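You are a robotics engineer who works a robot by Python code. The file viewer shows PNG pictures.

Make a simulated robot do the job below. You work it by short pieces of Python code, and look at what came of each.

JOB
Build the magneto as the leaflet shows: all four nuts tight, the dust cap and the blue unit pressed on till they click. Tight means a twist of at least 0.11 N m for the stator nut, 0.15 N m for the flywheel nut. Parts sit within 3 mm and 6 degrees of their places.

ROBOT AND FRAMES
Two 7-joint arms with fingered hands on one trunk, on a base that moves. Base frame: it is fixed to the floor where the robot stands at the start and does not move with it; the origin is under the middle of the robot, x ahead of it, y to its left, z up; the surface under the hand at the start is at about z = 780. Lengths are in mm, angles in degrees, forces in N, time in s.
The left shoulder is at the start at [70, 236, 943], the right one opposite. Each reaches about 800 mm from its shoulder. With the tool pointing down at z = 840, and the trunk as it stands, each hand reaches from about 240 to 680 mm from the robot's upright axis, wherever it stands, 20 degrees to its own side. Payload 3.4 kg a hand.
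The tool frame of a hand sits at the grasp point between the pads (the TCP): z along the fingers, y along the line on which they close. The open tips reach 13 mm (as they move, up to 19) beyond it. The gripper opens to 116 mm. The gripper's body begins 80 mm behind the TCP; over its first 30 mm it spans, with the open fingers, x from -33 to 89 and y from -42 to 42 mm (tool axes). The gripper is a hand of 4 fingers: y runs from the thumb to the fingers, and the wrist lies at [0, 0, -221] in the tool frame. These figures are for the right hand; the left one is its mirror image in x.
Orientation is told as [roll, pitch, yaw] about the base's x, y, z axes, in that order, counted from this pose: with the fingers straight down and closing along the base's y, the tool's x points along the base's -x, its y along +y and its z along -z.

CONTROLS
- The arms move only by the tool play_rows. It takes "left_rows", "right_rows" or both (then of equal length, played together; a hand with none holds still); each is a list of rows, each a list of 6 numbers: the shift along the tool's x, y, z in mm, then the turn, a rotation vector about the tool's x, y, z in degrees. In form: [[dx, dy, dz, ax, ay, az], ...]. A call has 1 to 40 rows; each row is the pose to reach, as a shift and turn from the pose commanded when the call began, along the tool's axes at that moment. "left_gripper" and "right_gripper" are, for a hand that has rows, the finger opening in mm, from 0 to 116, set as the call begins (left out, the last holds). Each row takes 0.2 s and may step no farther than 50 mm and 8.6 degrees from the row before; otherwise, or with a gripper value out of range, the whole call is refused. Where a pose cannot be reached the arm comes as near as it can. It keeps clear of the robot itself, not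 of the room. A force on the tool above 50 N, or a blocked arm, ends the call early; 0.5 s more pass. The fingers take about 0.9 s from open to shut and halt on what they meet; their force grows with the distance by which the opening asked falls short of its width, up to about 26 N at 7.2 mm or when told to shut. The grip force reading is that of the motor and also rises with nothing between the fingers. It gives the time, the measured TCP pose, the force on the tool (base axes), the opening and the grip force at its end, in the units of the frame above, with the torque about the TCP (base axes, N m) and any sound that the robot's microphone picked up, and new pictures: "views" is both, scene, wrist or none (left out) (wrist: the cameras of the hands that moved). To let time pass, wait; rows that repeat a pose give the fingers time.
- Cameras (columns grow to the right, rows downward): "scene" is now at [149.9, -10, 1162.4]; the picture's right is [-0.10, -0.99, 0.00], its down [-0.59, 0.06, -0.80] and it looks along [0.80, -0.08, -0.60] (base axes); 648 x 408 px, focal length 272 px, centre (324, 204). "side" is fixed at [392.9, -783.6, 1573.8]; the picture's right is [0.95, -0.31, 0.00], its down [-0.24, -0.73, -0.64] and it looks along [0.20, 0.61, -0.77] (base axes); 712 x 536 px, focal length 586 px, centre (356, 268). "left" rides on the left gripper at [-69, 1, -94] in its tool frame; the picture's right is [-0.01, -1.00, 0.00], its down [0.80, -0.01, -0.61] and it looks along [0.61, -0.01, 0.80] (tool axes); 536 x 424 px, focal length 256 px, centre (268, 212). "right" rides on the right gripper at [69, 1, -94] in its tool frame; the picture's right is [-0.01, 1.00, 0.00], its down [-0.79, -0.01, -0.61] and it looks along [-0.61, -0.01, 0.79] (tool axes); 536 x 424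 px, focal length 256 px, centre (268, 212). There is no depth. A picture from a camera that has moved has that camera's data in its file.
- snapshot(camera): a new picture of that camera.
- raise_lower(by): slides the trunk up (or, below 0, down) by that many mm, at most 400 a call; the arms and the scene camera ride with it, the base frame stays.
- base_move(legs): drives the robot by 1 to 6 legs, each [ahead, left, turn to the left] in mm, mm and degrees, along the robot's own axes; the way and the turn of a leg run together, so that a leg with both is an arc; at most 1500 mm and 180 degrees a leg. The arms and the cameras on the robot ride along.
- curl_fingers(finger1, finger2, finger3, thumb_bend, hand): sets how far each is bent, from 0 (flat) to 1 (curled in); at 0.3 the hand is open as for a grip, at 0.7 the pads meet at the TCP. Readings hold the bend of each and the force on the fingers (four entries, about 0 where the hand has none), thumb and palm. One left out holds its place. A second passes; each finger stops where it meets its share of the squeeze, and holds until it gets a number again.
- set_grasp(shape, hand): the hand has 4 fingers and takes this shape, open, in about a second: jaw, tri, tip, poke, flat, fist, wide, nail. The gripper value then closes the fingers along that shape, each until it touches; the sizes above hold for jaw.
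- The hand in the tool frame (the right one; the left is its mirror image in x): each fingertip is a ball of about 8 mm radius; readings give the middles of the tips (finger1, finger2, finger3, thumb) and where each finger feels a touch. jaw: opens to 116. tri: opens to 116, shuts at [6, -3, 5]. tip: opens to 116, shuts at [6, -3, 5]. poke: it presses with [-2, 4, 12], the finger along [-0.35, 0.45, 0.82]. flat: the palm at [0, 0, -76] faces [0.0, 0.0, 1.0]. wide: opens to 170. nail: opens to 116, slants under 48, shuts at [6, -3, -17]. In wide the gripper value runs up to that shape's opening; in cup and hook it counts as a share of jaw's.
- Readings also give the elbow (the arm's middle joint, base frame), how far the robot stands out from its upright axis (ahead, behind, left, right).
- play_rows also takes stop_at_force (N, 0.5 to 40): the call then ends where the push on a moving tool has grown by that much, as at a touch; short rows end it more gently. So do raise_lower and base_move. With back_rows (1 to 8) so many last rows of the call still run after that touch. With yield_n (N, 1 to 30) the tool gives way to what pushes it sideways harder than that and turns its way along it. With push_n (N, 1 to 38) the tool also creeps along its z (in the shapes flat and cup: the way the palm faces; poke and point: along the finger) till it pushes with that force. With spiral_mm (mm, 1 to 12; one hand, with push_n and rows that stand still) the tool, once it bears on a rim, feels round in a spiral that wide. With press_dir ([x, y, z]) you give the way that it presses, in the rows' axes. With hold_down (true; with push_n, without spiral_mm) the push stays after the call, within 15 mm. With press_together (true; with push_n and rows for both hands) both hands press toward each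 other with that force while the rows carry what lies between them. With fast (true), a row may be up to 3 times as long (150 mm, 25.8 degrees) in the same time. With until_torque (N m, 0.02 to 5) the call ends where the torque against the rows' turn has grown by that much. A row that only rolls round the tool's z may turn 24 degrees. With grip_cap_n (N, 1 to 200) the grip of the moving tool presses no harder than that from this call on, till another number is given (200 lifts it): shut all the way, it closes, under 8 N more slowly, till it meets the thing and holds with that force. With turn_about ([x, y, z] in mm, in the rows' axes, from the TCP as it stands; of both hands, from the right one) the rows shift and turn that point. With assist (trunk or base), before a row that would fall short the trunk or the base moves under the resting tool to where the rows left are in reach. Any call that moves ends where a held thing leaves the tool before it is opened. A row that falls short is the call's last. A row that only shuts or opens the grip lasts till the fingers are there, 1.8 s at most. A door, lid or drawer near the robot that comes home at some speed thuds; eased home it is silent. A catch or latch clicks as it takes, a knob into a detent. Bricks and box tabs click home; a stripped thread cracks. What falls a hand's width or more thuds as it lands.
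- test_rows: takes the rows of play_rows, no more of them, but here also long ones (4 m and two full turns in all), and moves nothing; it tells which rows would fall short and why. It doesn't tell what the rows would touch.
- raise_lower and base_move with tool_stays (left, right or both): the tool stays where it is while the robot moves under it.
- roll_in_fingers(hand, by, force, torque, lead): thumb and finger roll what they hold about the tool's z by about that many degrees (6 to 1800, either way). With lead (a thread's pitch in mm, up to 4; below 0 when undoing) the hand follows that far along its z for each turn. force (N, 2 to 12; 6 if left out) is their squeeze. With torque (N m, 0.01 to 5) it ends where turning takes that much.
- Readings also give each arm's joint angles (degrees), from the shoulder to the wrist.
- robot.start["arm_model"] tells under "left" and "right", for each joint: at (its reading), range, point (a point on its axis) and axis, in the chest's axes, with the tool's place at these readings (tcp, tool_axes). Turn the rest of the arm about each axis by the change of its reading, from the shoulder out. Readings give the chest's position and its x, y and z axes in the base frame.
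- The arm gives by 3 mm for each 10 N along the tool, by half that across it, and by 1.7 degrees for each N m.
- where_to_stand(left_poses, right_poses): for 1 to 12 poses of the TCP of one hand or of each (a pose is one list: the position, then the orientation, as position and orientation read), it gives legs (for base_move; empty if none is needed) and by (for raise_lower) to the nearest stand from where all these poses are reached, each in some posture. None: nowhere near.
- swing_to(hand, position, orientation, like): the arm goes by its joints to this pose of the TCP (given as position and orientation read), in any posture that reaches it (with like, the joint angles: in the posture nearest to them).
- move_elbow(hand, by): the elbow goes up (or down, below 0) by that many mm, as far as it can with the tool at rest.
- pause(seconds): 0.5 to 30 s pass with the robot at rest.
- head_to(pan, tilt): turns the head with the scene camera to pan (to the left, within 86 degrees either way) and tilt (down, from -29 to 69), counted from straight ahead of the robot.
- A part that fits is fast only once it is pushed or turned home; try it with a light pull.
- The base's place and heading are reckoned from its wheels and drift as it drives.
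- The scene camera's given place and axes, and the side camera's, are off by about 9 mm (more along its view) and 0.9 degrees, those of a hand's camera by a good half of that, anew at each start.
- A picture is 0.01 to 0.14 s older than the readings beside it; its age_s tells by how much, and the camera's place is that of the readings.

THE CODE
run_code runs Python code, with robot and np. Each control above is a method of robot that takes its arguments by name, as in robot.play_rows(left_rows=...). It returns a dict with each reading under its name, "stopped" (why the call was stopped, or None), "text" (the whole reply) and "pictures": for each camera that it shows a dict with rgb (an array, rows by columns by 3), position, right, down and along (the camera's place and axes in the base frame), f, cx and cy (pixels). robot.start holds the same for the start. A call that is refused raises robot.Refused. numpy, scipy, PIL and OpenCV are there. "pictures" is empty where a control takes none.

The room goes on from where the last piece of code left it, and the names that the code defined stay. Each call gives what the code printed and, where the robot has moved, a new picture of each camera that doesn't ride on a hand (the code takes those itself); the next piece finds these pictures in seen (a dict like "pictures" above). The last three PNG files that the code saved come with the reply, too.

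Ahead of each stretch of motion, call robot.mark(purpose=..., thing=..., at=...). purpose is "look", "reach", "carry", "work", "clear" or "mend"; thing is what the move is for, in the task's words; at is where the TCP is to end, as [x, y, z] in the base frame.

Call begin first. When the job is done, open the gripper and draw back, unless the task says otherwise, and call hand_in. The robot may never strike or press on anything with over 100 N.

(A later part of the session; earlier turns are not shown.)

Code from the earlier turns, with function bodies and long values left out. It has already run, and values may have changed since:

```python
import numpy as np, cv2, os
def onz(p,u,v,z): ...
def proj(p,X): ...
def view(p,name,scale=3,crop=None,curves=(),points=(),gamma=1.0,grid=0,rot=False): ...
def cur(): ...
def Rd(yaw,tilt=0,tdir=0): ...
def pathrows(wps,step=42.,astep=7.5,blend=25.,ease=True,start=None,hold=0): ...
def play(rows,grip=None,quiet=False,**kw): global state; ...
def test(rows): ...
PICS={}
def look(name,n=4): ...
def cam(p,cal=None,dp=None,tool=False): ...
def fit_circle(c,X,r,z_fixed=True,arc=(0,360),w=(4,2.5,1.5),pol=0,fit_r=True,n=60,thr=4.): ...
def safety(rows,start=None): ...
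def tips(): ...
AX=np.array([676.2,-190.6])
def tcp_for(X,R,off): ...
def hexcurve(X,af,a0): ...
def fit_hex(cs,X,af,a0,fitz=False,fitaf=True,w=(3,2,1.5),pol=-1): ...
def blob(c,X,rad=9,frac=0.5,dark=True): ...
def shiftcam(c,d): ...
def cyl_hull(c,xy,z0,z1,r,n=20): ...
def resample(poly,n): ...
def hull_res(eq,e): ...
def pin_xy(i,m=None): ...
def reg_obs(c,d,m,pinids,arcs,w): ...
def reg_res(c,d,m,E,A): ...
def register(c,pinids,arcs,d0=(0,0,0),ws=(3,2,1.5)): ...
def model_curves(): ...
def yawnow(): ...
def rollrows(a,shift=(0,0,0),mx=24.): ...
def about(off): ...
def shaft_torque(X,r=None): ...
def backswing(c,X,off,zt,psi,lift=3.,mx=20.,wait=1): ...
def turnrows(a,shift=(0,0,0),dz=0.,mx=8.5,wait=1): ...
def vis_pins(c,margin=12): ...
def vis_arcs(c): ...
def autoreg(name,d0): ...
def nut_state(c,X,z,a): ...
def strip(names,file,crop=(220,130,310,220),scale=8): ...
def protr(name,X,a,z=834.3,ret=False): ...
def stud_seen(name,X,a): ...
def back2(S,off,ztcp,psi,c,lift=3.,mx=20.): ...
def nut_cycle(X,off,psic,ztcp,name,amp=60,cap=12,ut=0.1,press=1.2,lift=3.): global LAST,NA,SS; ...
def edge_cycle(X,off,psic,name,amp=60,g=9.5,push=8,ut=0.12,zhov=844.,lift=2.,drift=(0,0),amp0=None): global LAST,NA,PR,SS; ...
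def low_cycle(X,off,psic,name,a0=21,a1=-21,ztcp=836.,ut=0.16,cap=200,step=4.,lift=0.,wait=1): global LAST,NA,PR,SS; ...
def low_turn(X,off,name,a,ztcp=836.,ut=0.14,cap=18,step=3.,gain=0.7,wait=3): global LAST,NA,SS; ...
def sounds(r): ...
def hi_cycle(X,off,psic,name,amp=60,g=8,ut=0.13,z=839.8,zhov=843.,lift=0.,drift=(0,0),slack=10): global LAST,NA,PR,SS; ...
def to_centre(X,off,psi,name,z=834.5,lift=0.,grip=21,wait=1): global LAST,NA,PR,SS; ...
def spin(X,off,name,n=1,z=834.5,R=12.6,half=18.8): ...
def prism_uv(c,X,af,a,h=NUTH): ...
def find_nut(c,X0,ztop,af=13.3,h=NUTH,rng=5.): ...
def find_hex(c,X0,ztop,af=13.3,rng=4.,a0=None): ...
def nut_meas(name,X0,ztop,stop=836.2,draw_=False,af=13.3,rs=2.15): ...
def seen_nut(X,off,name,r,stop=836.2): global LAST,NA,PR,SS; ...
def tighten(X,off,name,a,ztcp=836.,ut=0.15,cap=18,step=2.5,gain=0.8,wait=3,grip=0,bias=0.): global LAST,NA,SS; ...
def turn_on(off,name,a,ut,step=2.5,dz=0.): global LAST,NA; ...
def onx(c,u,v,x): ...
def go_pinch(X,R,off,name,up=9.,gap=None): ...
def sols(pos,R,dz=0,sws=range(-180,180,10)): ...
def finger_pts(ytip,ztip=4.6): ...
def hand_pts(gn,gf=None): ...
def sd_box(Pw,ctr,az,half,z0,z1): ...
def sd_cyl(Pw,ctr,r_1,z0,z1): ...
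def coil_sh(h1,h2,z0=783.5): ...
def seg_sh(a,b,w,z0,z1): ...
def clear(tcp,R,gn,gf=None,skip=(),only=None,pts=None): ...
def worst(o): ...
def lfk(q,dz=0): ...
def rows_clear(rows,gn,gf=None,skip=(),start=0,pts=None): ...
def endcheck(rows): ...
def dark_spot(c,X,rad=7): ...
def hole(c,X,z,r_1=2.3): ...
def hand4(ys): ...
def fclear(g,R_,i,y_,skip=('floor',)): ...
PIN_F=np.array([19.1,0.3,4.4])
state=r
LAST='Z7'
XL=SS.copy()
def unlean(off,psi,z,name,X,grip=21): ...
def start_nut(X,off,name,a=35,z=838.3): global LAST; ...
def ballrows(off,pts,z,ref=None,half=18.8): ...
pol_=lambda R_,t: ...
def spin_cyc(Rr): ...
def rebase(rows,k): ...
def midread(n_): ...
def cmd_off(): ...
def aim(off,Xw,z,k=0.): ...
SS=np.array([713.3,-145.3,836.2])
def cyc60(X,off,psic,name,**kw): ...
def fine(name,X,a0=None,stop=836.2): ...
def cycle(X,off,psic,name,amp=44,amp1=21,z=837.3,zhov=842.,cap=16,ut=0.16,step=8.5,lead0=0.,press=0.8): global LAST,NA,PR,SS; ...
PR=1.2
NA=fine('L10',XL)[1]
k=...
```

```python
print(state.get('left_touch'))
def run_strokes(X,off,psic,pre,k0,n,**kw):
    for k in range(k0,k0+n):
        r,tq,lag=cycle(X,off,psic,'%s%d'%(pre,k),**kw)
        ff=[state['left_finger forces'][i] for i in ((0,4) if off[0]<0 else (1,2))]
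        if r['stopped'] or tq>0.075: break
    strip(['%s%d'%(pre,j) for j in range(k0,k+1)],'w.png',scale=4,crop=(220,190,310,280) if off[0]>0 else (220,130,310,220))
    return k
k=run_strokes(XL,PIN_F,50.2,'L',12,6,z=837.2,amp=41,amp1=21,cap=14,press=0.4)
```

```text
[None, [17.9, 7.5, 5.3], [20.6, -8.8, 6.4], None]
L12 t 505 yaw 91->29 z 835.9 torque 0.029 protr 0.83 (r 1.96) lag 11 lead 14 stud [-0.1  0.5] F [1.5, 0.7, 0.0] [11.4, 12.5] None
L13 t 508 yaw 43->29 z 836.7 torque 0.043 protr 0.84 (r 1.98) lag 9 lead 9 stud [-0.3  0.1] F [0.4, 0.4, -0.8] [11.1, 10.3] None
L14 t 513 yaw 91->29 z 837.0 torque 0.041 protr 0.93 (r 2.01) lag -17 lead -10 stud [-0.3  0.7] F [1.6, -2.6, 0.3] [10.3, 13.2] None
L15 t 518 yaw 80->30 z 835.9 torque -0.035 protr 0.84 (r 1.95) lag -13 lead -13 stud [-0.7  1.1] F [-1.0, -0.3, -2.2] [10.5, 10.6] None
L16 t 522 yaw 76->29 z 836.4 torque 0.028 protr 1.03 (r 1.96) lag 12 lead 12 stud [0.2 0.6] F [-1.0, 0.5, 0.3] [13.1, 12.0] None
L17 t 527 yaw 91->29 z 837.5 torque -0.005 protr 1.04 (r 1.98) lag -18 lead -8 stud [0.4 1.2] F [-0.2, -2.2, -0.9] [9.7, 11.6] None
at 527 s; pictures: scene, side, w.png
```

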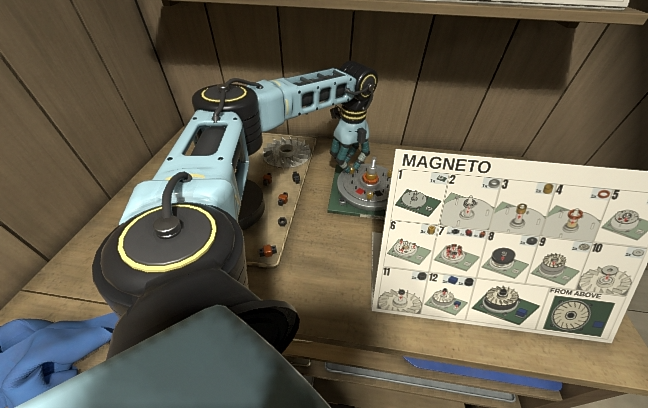

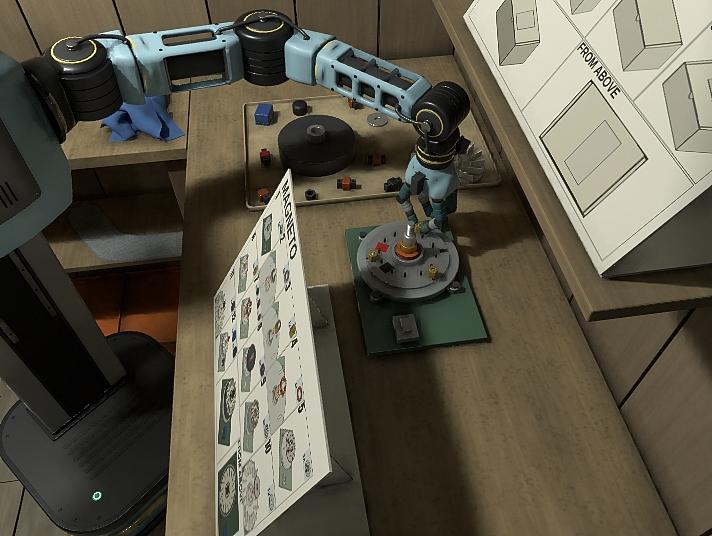

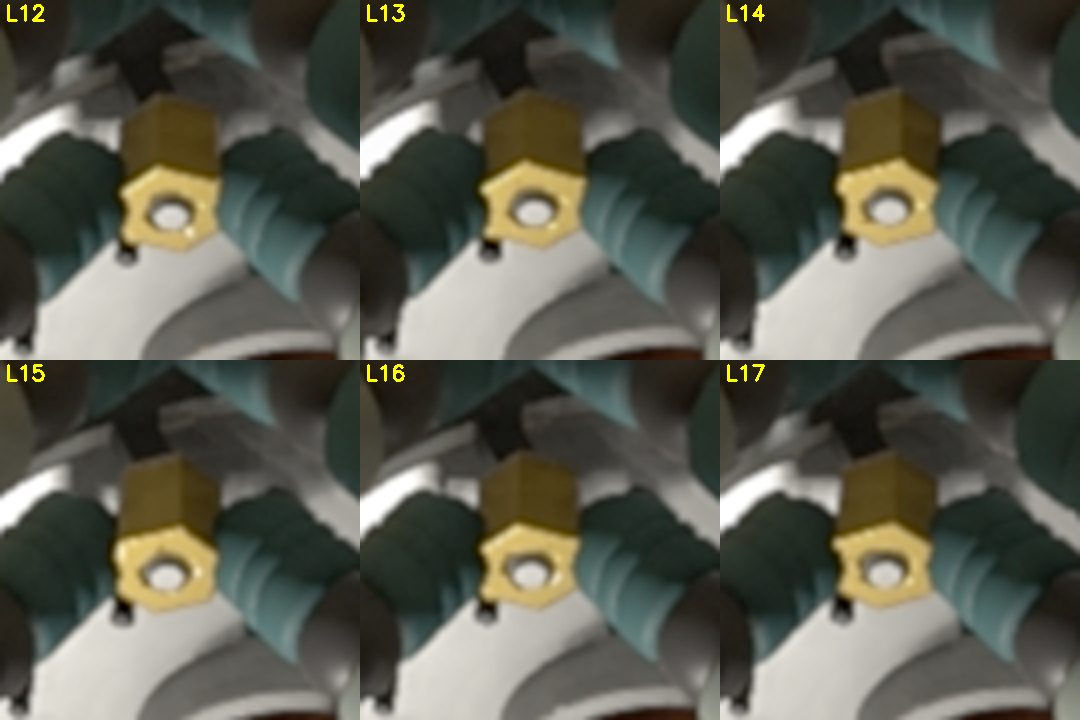

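```python
s_,e0=aim(PIN_F,SS,841.);a=-(78.-yawnow())
rows=[[0.]*6,[*map(float,s_),0,0,float(0.04*a)]]+[[*map(float,s_),0,0,float(a*k/3)] for k in range(1,4)]
r=play(rows,grip=20,turn_about=about(PIN_F),fast=True,quiet=True)
def rd(name):
    look(name,3);c=cam(PICS[name]);Q,a_,af_,sc=find_hex(c,SS,SS[2]-PR,rng=3.);F_=np.array(state.get('left_mean force',state['left_ft_force']));pw=c['tcp']+c['R']@PIN_F
    tq=(np.array(state['left_moment'])+np.cross((cur()[0]-pw)/1000,F_))[2]
    print(name,'yaw %.1f z %.1f flats %.0f lead %.0f torque %.3f'%(yawnow(),cur()[0][2],a_,(a_-yawnow()-90+30)%60-30,tq),'nut',(c['R'].T@(Q-pw))[:2].round(1),'F',F_,state['left_finger forces'][1:3],tips()[1:3].tolist(),[t for t in state.get('left_touch',[]) if t]);sounds(state);return a_
rd('M0')
s_,e1=aim(PIN_F,SS,837.5,0.4)
r=play([[*map(float,s_),0,0,0]]*4,grip=0,grip_cap_n=18,quiet=True);rd('M1')
for k in range(2,7):
    r=play([[0,0,0,0,0,5.],[0,0,0,0,0,10.],[0,0,0,0,0,10.],[0,0,0,0,0,10.]],turn_about=about(PIN_F),until_torque=0.2,quiet=True);NA=rd('M%d'%k)
    if r['stopped']: print(r['stopped']);break
LAST='M%d'%k
strip(['M%d'%j for j in range(1,k+1)],'w.png',scale=4,crop=(220,190,310,280))
```

```text
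M0 yaw 78.2 z 840.6 flats 52 lead 4 torque -0.012 nut [-0.4  0.5] F [ 0.5 -0.5 -1.1] [0.1, 0.1] [[18.6, 17.3, 3.2], [18.5, -18.8, 4.5]] []
M1 yaw 78.1 z 838.7 flats 48 lead -0 torque -0.025 nut [0.2 0.5] F [0.5  1.   0.55] [16.1, 16.3] [[18.7, 12.4, 3.4], [19.0, -11.1, 3.7]] [[18.5, 8.8, 3.2], [19.0, -6.3, 3.8]]
M2 yaw 68.1 z 838.0 flats 40 lead 2 torque -0.005 nut [0.1 2. ] F [ 2.66  1.76 -1.29] [15.1, 17.1] [[18.7, 12.4, 3.4], [19.0, -11.1, 3.7]] [[17.5, 8.5, 3.8], [19.5, -6.0, 4.5]]
M3 yaw 58.1 z 835.9 flats 29 lead 1 torque 0.038 nut [-1.   1.4] F [ 3.26  1.73 -1.02] [15.3, 17.6] [[18.7, 12.4, 3.4], [19.0, -11.1, 3.7]] [[17.8, 8.0, 4.3], [19.0, -5.5, 3.8]]
M4 yaw 48.0 z 837.4 flats 22 lead 4 torque 0.008 nut [-0.5  0.5] F [ 3.17  1.02 -0.87] [15.3, 17.4] [[18.7, 12.4, 3.4], [19.0, -11.1, 3.7]] [[17.8, 8.1, 4.0], [18.7, -5.4, 3.9]]
M5 yaw 38.0 z 836.9 flats 11 lead 3 torque 0.050 nut [-1.4  0.1] F [ 3.12  0.97 -1.73] [15.4, 17.0] [[18.7, 12.4, 3.4], [19.0, -11.1, 3.7]] [[18.2, 8.0, 3.6], [19.0, -6.2, 3.9]]
M6 yaw 28.1 z 838.1 flats 1 lead 3 torque -0.017 nut [-1.3  0.7] F [ 2.23  1.3  -0.47] [16.4, 16.7] [[18.7, 12.4, 3.4], [19.0, -11.1, 3.7]] [[17.9, 8.4, 3.6], [19.6, -6.3, 3.7]]
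at 536 s; pictures: scene, side, w.png
```

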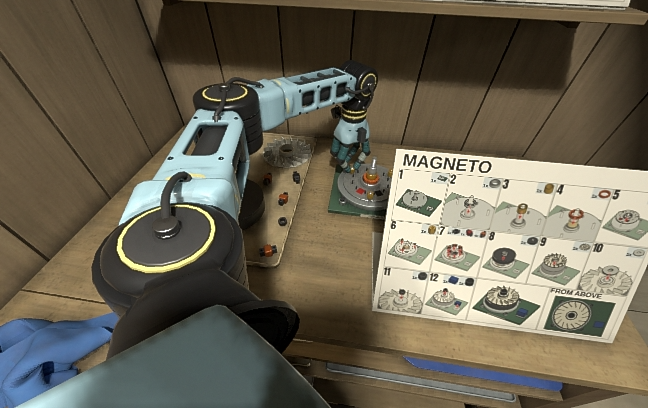

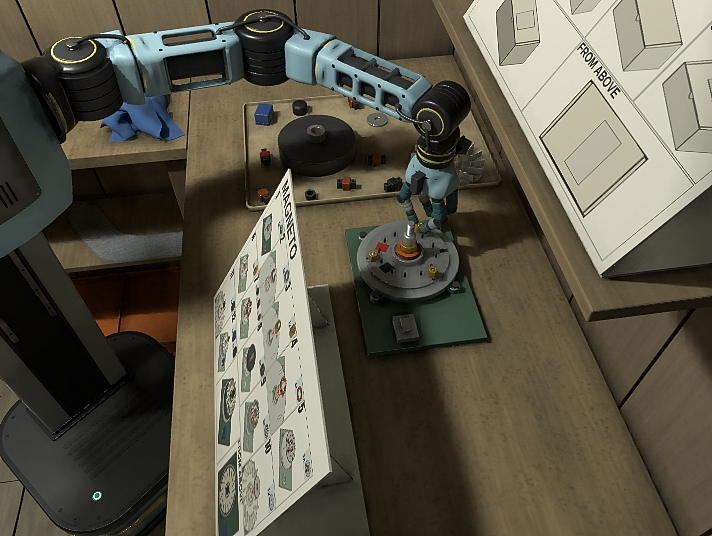

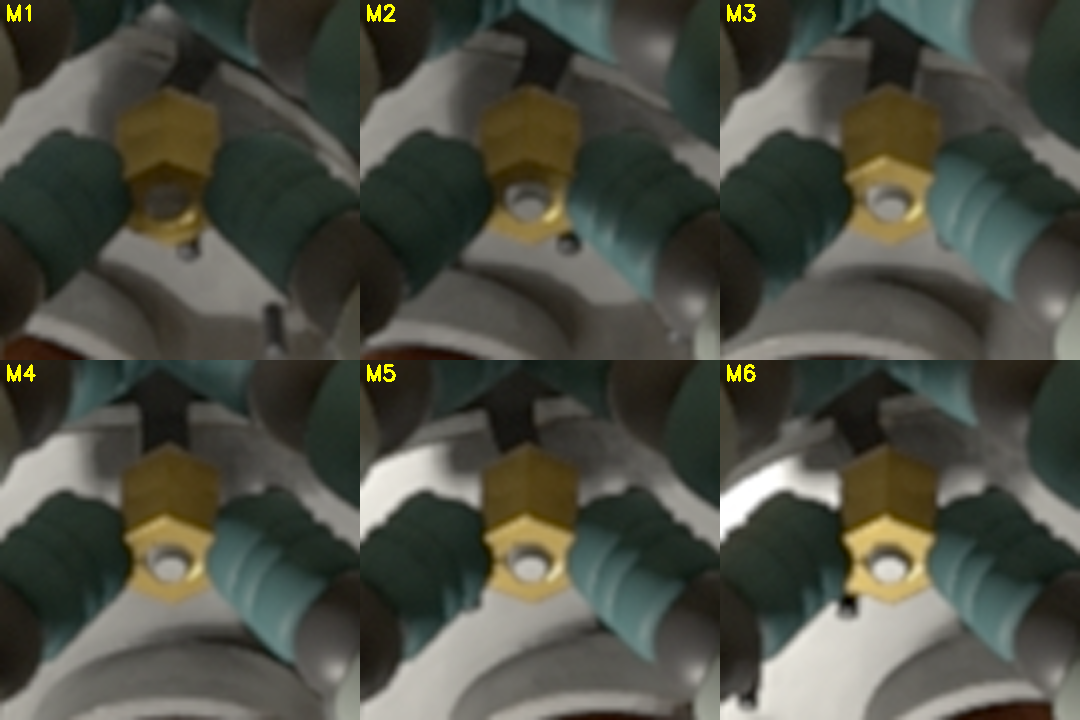

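```python
def cycle(X,off,psic,name,amp=39,amp1=22,z=837.3,zhov=841.5,cap=17,ut=0.16,step=8.5,lead0=0.,press=0.15,wait=4):
    global NA,SS,LAST,PR
    psi=psic+amp-((psic+amp+90-NA+lead0+12)%60-12);psi=min(psi,psic+amp)
    s_,e0=aim(off,SS,zhov);a=-((psi-yawnow()+180)%360-180);n=max(int(np.ceil(abs(a)/22.)),1)
    rows=([[0.]*6] if max(state['left_finger forces'])>1 else [])+[[*map(float,s_),0,0,float(0.04*a)]]+[[*map(float,s_),0,0,float(a*k/n)] for k in range(1,n+1)]
    r=play(rows,grip=20,turn_about=about(off),fast=True,quiet=True);y0=yawnow()
    s_=np.array([0,0,zhov-z]);a=(y0-(psic-amp1)+180)%360-180
    rows=turnrows(a,s_,0,wait=wait,mx=step)
    for k in range(wait,len(rows)): rows[k][2]+=press*(k-wait+1)/(len(rows)-wait)
    r=play(rows,grip=0,grip_cap_n=cap,turn_about=about(off),until_torque=ut,quiet=True);sounds(r)
    look(name,3);LAST=name;c=cam(PICS[LAST]);turn=(y0-yawnow()+180)%360-180;ex=(NA-turn)%60
    pr,a_,S,rs=fine(name,X);lag=(a_-ex+30)%60-30;NA=a_
    if abs(pr-PR)<1.0: PR=0.5*(PR+pr)+0.08
    tq=shaft_torque(cur()[0]+cur()[1]@off)
    print(name,'t %.0f yaw %.0f->%.0f z %.1f torque %.3f protr %.2f lag %.0f lead %.0f'%(state['clock'],y0,yawnow(),cur()[0][2],tq,pr,lag,(a_-yawnow()-90+30)%60-30),'stud',(c['R'].T@(S-c['tcp'])-off)[:2].round(1),'F',state['left_ft_force'],[state['left_finger forces'][i] for i in ((0,4) if off[0]<0 else (1,2))],[t for t in state.get('left_touch',[]) if t],r['stopped'])
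    return r,tq,lag
print(cmd_off()+cur()[0]+cur()[1]@PIN_F,SS)
PR=1.2
k=run_strokes(XL,PIN_F,50.2,'L',18,6)
```

```text
[ 713.5  -145.48  833.56] [ 713.55 -145.76  836.2 ]
L18 t 541 yaw 89->28 z 838.6 torque 0.059 protr 1.89 lag 4 lead 6 stud [-2.2  0.3] F [-1.5, -1.4, 1.0] [13.9, 16.2] [[17.9, 6.3, 2.7], [19.3, -8.6, 5.0]] None
L19 t 550 yaw 89->32 z 842.9 torque -0.011 protr 0.94 lag -22 lead -18 stud [-5.6  1.5] F [-2.7, -2.3, 8.2] [15.9, 14.7] [[15.8, 9.1, 8.9], [14.7, -5.4, 10.3]] stopped in row 12 (left hand): the torque grew by the amount asked; the commanded pose is now the measured one
at 550 s; pictures: scene, side, w.png
```

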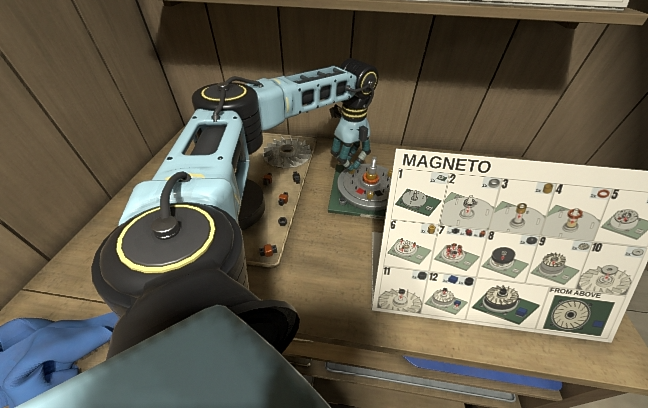

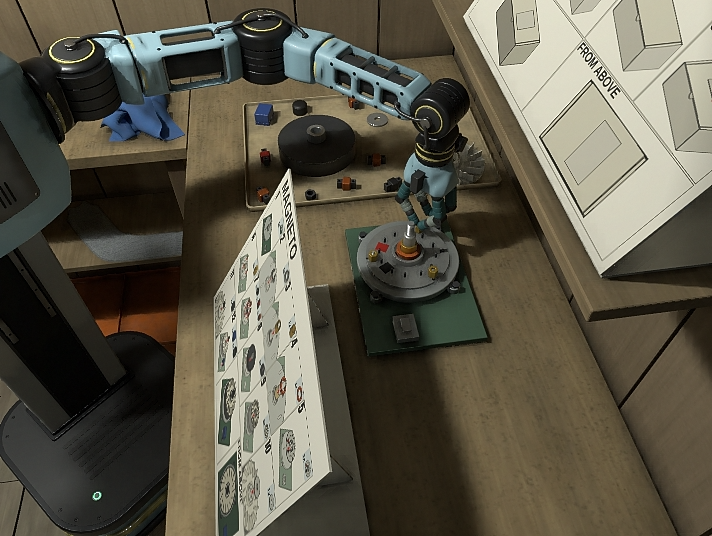

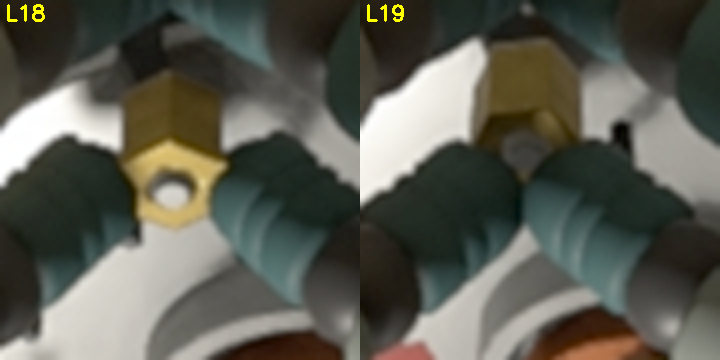

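```python
def cycle(X,off,psic,name,amp=27,amp1=25,z=837.0,lift=1.5,cap=17,ut=0.16,step=8.5,maxlead=15,press=0.15,bias=0.8,gap=20,wait=3):
    global NA,SS,LAST,PR
    ld=(NA-(psic+amp)-90+(60-maxlead))%60-(60-maxlead)      # lead if gripped at the start angle
    psi=psic+amp+(ld-3 if ld<0 else 0)
    R1=Rd(psi);ob=off+np.array([bias*np.sign(off[0]),0,0])
    s_,e0=aim(ob,SS,z);a=-((psi-yawnow()+180)%360-180);n=max(int(np.ceil(abs(a)/20.)),1);up=s_-[0,0,lift];up[2]=min(up[2],0.)
    rows=([[0.]*6] if max(state['left_finger forces'])>1 else [])+[[*map(float,up),0,0,float(a*k/n)] for k in range(1,n+1)]+[[*map(float,s_),0,0,float(a)]]
    r=play(rows,grip=gap,turn_about=about(ob),fast=True,quiet=True);y0=yawnow();f0=max(state['left_finger forces']);l0=(NA-y0-90+30)%60-30
    a=(y0-(psic-amp1)+180)%360-180
    rows=turnrows(a,(0,0,0),press,wait=wait,mx=step);t0=state['clock']
    r=play(rows,grip=0,grip_cap_n=cap,turn_about=about(ob),until_torque=ut,quiet=True);sounds(r)
    look(name,3);LAST=name;c=ccam(name);turn=(y0-yawnow()+180)%360-180;ex=(NA-turn)%60
    pr,a_,S,rs=fine(name,X);lag=(a_-ex+30)%60-30;NA=a_
    if abs(pr-PR)<1.0: PR=0.5*(PR+pr)+0.08
    tq=shaft_torque(cur()[0]+cur()[1]@off);c0=cam(PICS[name]);u,v=proj(c0,S);S=onz(c,u,v,X[2])
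    print(name,'t %.0f (%.1f) yaw %.0f->%.0f f0 %.1f torque %.3f protr %.2f lead %.0f->%.0f'%(state['clock'],state['clock']-t0,y0,yawnow(),f0,tq,pr,l0,(a_-yawnow()-90+30)%60-30),'stud',(c['R'].T@(S-c['tcp'])-off)[:2].round(1),'F',state['left_ft_force'],[state['left_finger forces'][i] for i in ((0,4) if off[0]<0 else (1,2))],[t for t in state.get('left_touch',[]) if t],r['stopped'])
    return r,tq,lag
def ccam(name):
    """hand camera placed by the commanded pose (valid for the latest picture, with little force)"""
    p_=PICS[name]
    if 'cmd' not in p_: p_['cmd']=cur()[0]+cmd_off()
    c=cam(p_);return shiftcam(c,p_['cmd']-c['tcp'])
Q,a,af_,sc=find_hex(cam(PICS['L19']),SS,834.7);print(Q,a,sc)
s_,e0=aim(PIN_F,SS,840.)
r=play([[0.]*6,[*map(float,s_),0,0,-10.],[*map(float,s_),0,0,-20.]],grip=20,turn_about=about(PIN_F),fast=True,quiet=True)
look('L20');LAST='L20';PR=1.5;pr,NA,S,rs=fine('L20',XL);c=ccam('L20');S=onz(c,*proj(cam(PICS['L20']),S),836.2);print(pr,NA,S,SS,yawnow())
strip(['L19','L20'],'w.png',scale=5,crop=(220,190,310,280))
```

```text
[ 717.75 -142.16  834.7 ] 3.0 1.5801156531786018
2.189934436180124 42.3 [ 713.19 -144.87  836.2 ] [ 713.55 -145.76  836.2 ] 52.3
at 553 s; pictures: scene, side, w.png
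```

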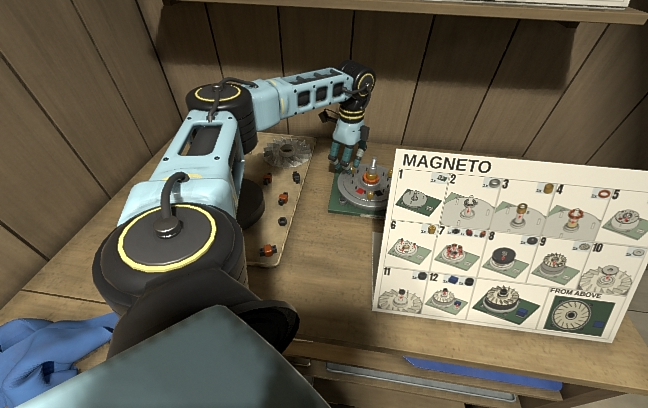

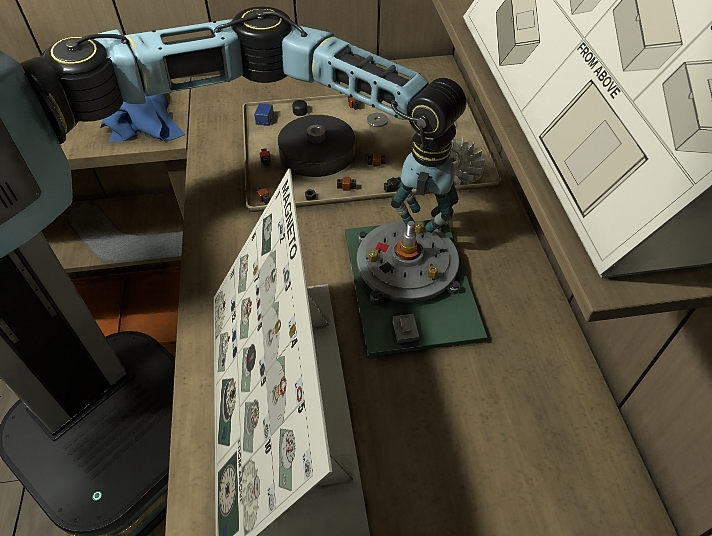

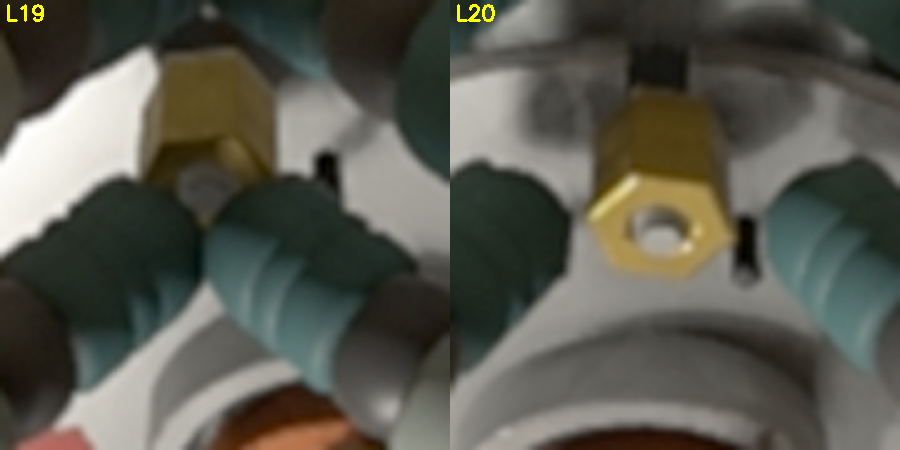

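```python
SS=np.array([713.3,-145.2,836.2]);PR=1.8
k=run_strokes(XL,PIN_F,50.2,'L',21,4)
```

```text
L21 t 557 (3.4) yaw 69->25 f0 0.1 torque -0.001 protr 1.77 lead 3->4 stud [0.1 0.7] F [-2.4, -1.1, -3.2] [15.2, 14.8] [[17.7, 8.4, 5.0], [18.9, -6.6, 3.7]] None
L22 t 562 (3.1) yaw 77->25 f0 0.1 torque 0.012 protr 1.90 lead 11->7 stud [ 0.3 -1. ] F [0.5, 4.9, -2.7] [17.0, 14.2] [[17.9, 7.0, 4.3], [18.1, -7.6, 4.4]] None
L23 t 568 (3.7) yaw 77->25 f0 0.3 torque 0.034 protr 2.76 lead 14->8 stud [ 0.1 -0.2] F [-1.0, 1.5, -1.0] [15.1, 14.0] [[17.0, 7.5, 3.2], [18.1, -7.3, 2.6]] None
L24 t 572 (2.0) yaw 30->25 f0 0.1 torque -0.006 protr 3.02 lead 3->4 stud [ 0.  -0.4] F [-0.2, -1.0, 0.0] [16.3, 16.8] [[18.3, 6.5, 4.8], [19.8, -7.7, 4.9]] None
at 572 s; pictures: scene, side, w.png
```

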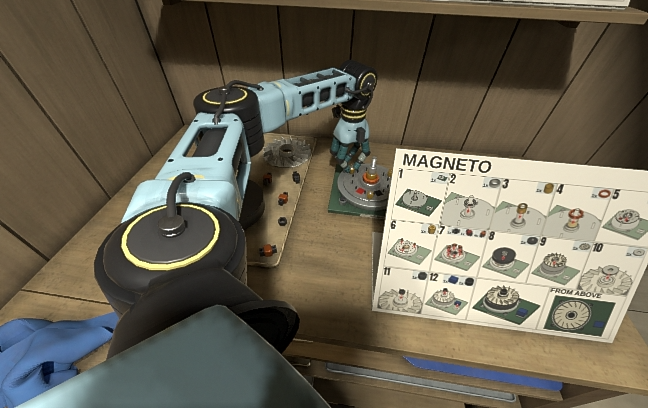

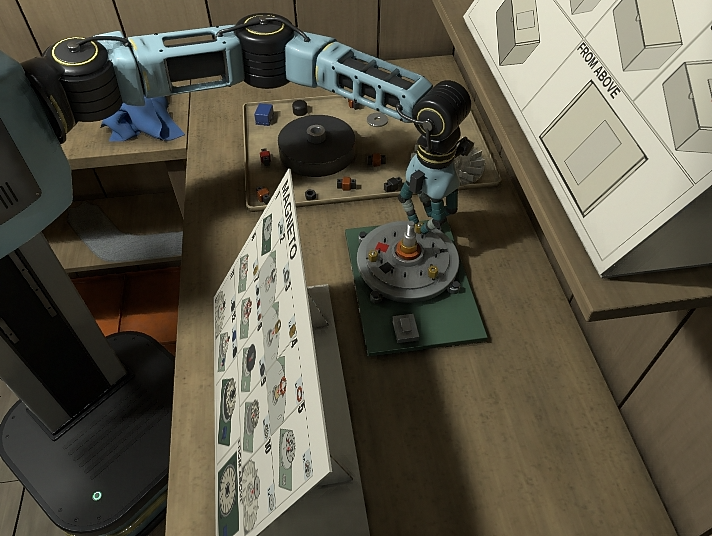

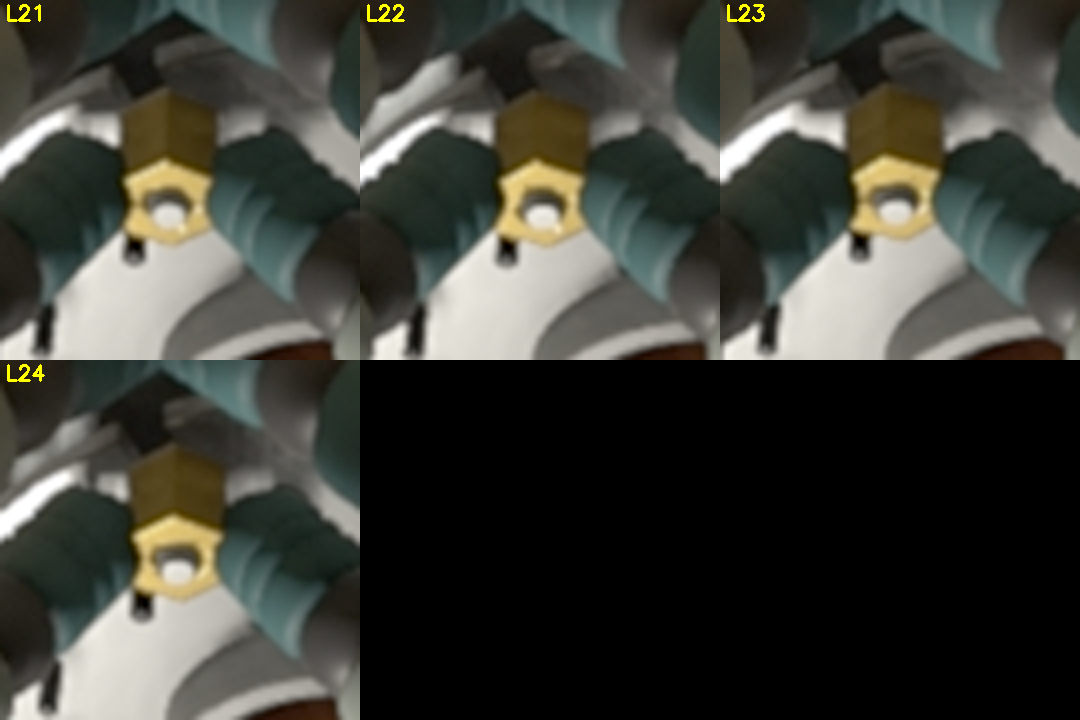

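```python
PR=2.4
k=run_strokes(XL,PIN_F,50.2,'L',25,6,amp=28.5,amp1=26,maxlead=18,z=836.8)
```

```text
L25 t 577 (3.2) yaw 78->24 f0 0.5 torque 0.034 protr 2.31 lead 10->7 stud [-0.3 -0.9] F [0.1, 4.8, 1.1] [18.7, 14.8] [[18.5, 5.6, 4.6], [19.0, -8.1, 4.1]] None
L26 t 583 (3.2) yaw 79->24 f0 0.1 torque 0.015 protr 3.12 lead 13->8 stud [-0.4 -0.7] F [2.5, 0.8, 1.0] [16.3, 16.6] [[17.6, 7.0, 4.8], [19.4, -7.7, 3.9]] None
L27 t 588 (3.4) yaw 79->24 f0 0.4 torque 0.026 protr 2.66 lead 13->9 stud [ 0.1 -0.9] F [3.9, 2.0, 0.2] [16.2, 15.6] [[17.9, 6.7, 3.9], [19.1, -7.9, 4.9]] None
L28 t 594 (3.3) yaw 79->24 f0 0.1 torque 0.068 protr 2.84 lead 13->10 stud [ 0.2 -0.5] F [1.1, 0.9, -2.5] [14.5, 14.4] [[18.0, 7.5, 3.7], [19.0, -8.0, 4.0]] None
L29 t 599 (3.3) yaw 79->24 f0 0.3 torque 0.005 protr 2.71 lead 15->20 stud [5.7 1.4] F [6.5, 4.2, 1.2] [15.8, 15.6] [[20.8, 8.5, 3.5], [20.4, -7.3, 3.8]] None
L30 t 604 (2.4) yaw 42->24 f0 0.1 torque 0.180 protr 2.90 lead 3->20 stud [-0.6 -0.9] F [-2.1, 2.5, 0.6] [20.2, 17.3] [[16.7, 7.6, 4.4], [19.8, -8.3, 3.4]] None
at 604 s; pictures: scene, side, w.png
```

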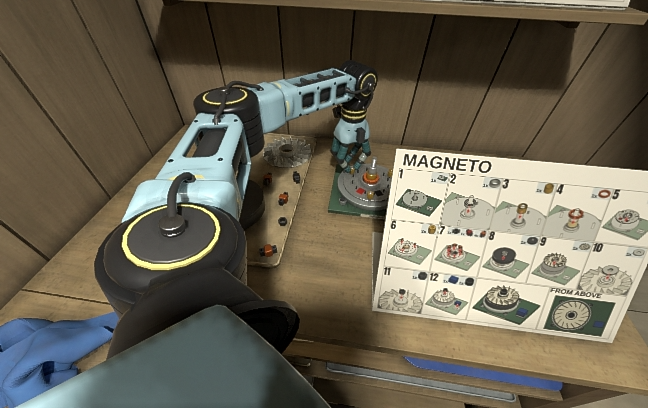

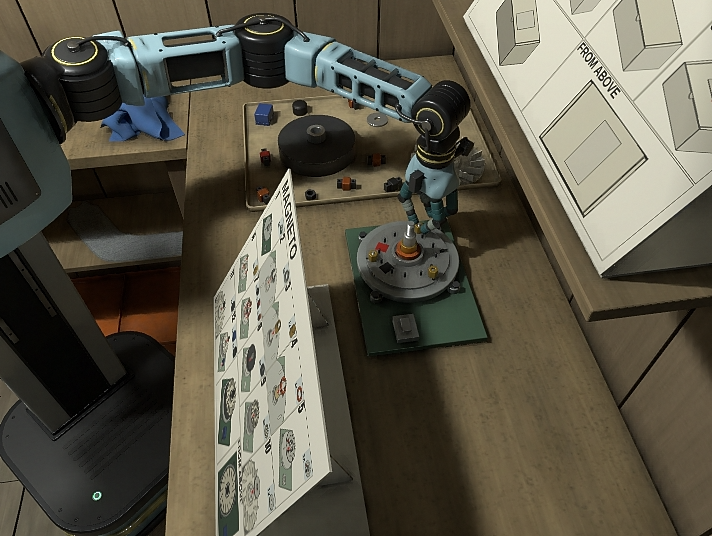

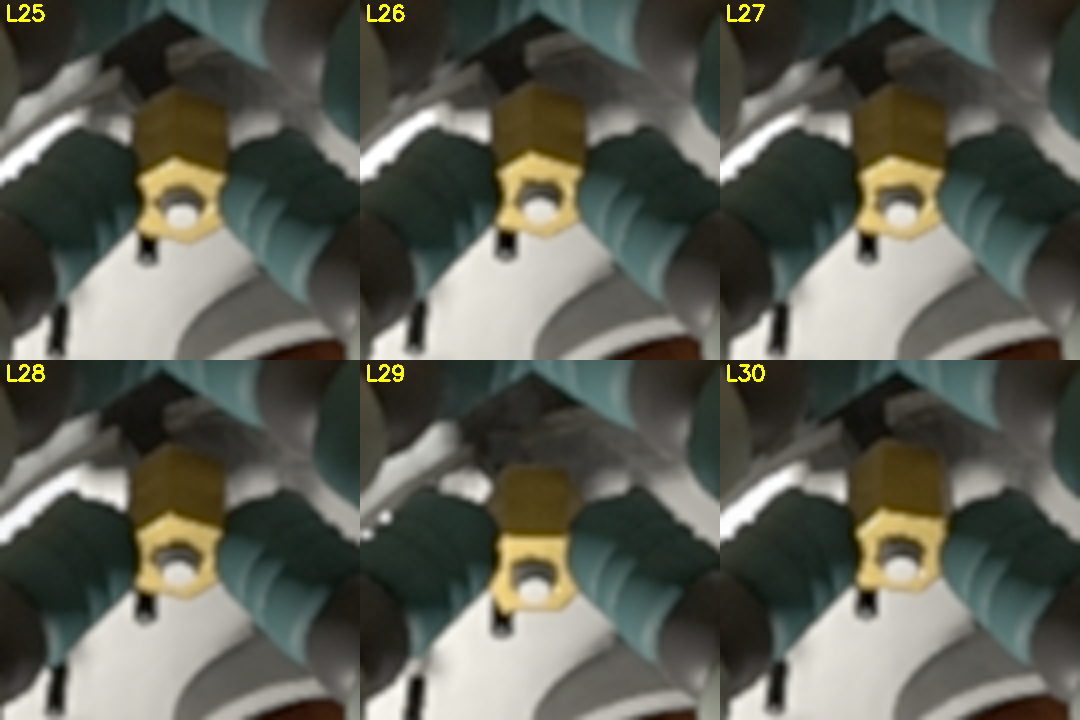

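```python
def hold_torque(off,t=0.5):
    global state
    r=robot.pause(seconds=t);state=r;F_=np.array(r.get('left_mean force',r['left_ft_force']));p0,Ra=cur()
    tq=(np.array(r['left_moment'])+np.cross(-Ra@off/1000,F_))[2];print('torque %.3f'%tq,F_,r['left_moment'],r['left_finger forces'],r.get('left_touch'));sounds(r);return tq
hold_torque(PIN_F)
```

```text
torque 0.203 [-1.07  3.1   0.55] [0.0, 0.02, 0.14] [0.0, 20.2, 17.1, 0.1, 0.1, 0.0] [None, [17.2, 7.2, 4.8], [20.5, -9.2, 4.3], None]
at 604 s; pictures: scene, side
```

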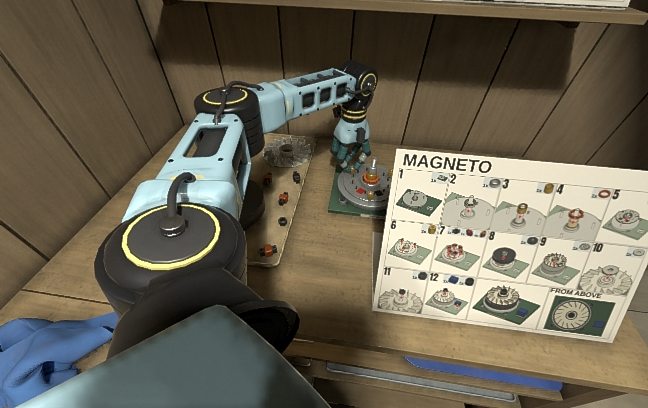

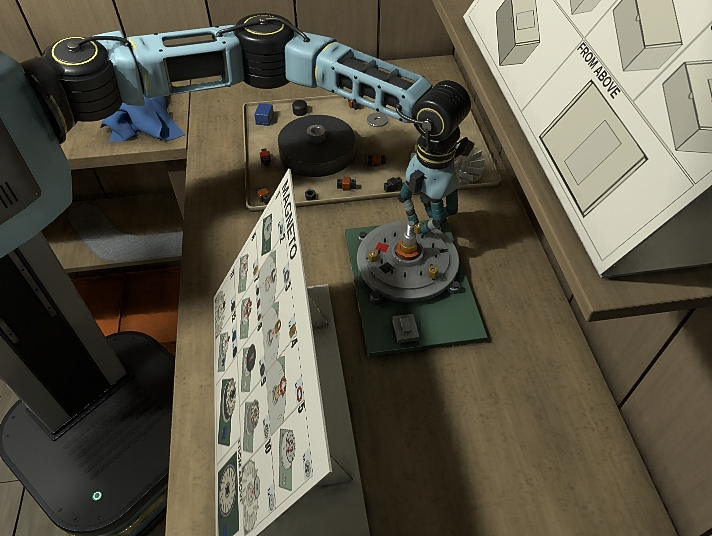

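```python
def cmdrows(wps,**kw):
    """rows from the commanded pose"""
    p0,Ra=cur();return pathrows(wps,start=(p0+cmd_off(),Ra),**kw)
def orbit_pose(az,rad,z,off=PIN_F,psi=None):
    R_=Rd(az if psi is None else psi);X_=np.r_[AX[:2]+rad*np.array([np.cos(np.radians(az)),np.sin(np.radians(az))]),0];g=tcp_for(X_,R_,off);g[2]=z;return g,R_
XR=np.array([696.6,-248.3,836.2])
p0,Ra=cur();p0=p0+cmd_off()
wps=[(p0+[0,0,16],Ra,10)]+[orbit_pose(az,52,856,psi=ps) for az,ps in ((35,18),(10,0),(-15,-20),(-40,-40),(-60,-58))]
g=tcp_for(XR,Rd(-65),PIN_F);g[2]=850;wps+=[(g,Rd(-65),10),(g-[0,0,7],Rd(-65),7)]
rows=cmdrows(wps);print(len(rows),safety(rows),test(rows),rows_clear(rows,20,start=3,skip=('floor',)))
if 'short' not in test(rows):
    robot.mark(purpose='clear',thing='third brass stator nut',at=[float(v) for v in p0+[0,0,16]])
    r=play([[0.]*6],grip=21,quiet=True);print(state['left_finger forces'])
    robot.mark(purpose='reach',thing='second brass stator nut',at=[float(v) for v in g-[0,0,13]])
    r=play(rows);PR=-0.5
    look('R0');LAST='R0';pr,NA,S,rs=fine('R0',XR);c=ccam('R0');S=onz(c,*proj(cam(PICS['R0']),S),836.2);print(pr,NA,S,rs,c['tcp'])
    view(c,'w.png',scale=3,crop=(130,130,400,380),curves=[hexcurve(S-[0,0,pr],13.5,NA)]+model_curves(),gamma=0.7)
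```

```text
17 (66, 133) every row is in reach (2.7, 'nR', 2, 16)
[0.0, 0.1, 0.2, 0.0, 0.0, 0.1]
stopped: None | clock 609.4 | position [704.0, -266.0, 843.3] | orientation [-0.1, -0.2, -65.1] | ft_force [0.3, 0.5, -0.4] | moment [-0.03, 0.0, 0.03] | finger_gap 20.6 | grasp_force 0.1 | joint angles [83.8, 45.0, -80.8, 41.9, -96.4, 89.7, -99.9] | elbow [505.4, -32.3, 1069.9]
    left joints allow a turn about the tool's z of : [70.0, -270.0]
-0.7522385514416783 55.41 [ 697.06 -248.    836.2 ] 1.9784590938444018 [ 704.41 -266.1   842.85]
at 609 s; pictures: scene, side, w.png
```

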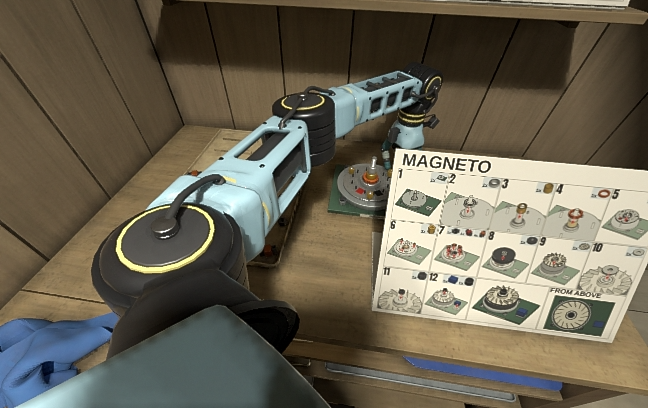

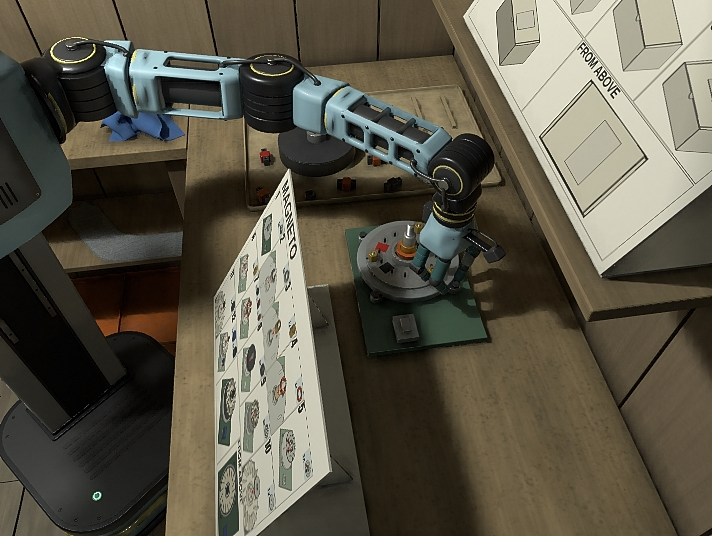

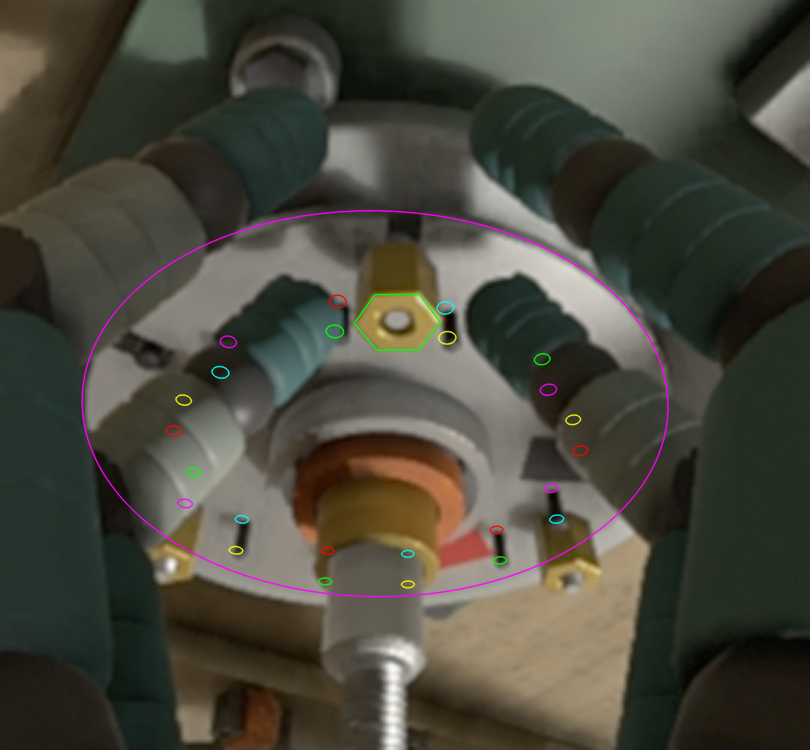

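```python
c=ccam('R0')
for X_ in ([713.3,-145.2,836.2],[616.6,-180.6,836.2]):
    print(proj(c,np.array(X_)).round(1))
view(c,'w.png',scale=8,crop=(170,285,340,345),points=[np.array([713.3,-145.2,836.2]),np.array([616.6,-180.6,836.2]),np.array([713.3,-145.2,838.2]),np.array([616.6,-180.6,838.2])],gamma=0.7,grid=10)
```

```text
[185.  323.2]
[321.1 328.2]
at 609 s; pictures: w.png
```

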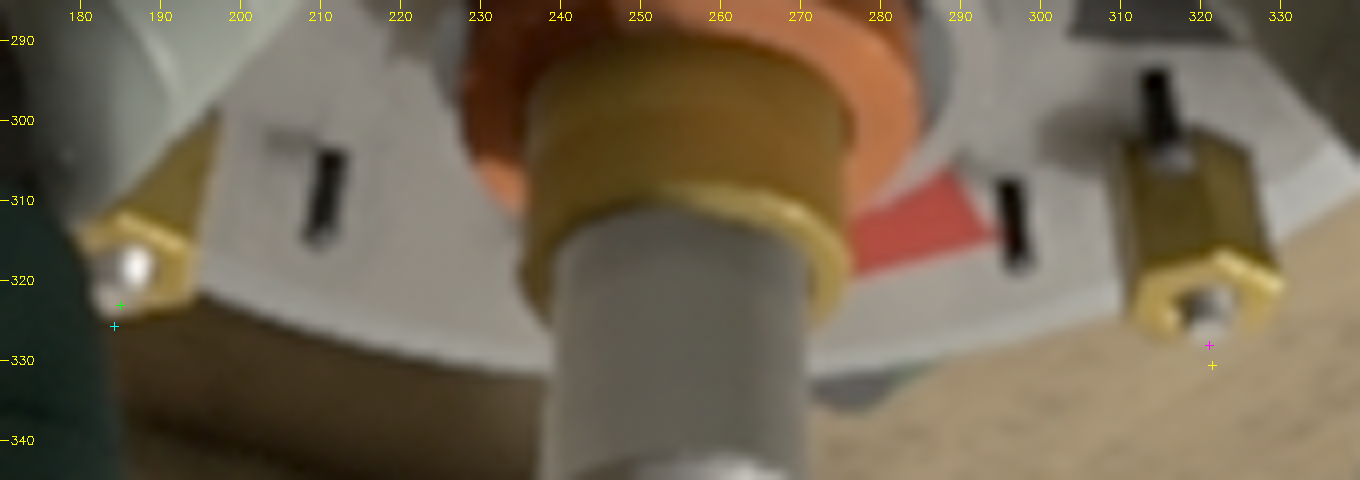

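```python
import inspect, time
robot.mark(purpose="work",thing="third stator nut: screw it tight",at=[704.4,-266.1,836.8])
SS=np.array([697.0,-247.7,836.2])
print(NA,PR,LAST,XR)
k=run_strokes(XR,PIN_F,-69.4,'R',1,3,amp=28.5,amp1=26,maxlead=18,z=836.8)
```

```text
55.41 -0.5 R0 [ 696.6 -248.3  836.2]
R1 t 614 (3.4) yaw -41->-95 f0 0.1 torque 0.019 protr -1.24 lead 6->8 stud [ 1.  -0.1] F [1.0, -4.8, -0.4] [15.8, 15.0] [[17.8, 5.9, 4.2], [18.1, -7.4, 4.8]] None
R2 t 621 (3.4) yaw -41->-95 f0 0.1 torque 0.037 protr -0.62 lead 14->5 stud [ 2. -0.] F [1.4, -0.4, -2.6] [16.1, 14.5] [[17.7, 7.4, 3.8], [18.8, -7.0, 3.9]] None
R3 t 626 (3.2) yaw -41->-96 f0 0.0 torque 0.003 protr -0.05 lead 11->5 stud [ 2.3 -0.5] F [-0.8, -3.8, -4.1] [13.9, 15.2] [[18.2, 7.8, 3.9], [19.2, -6.9, 3.6]] None
at 626 s; pictures: scene, side, w.png
```

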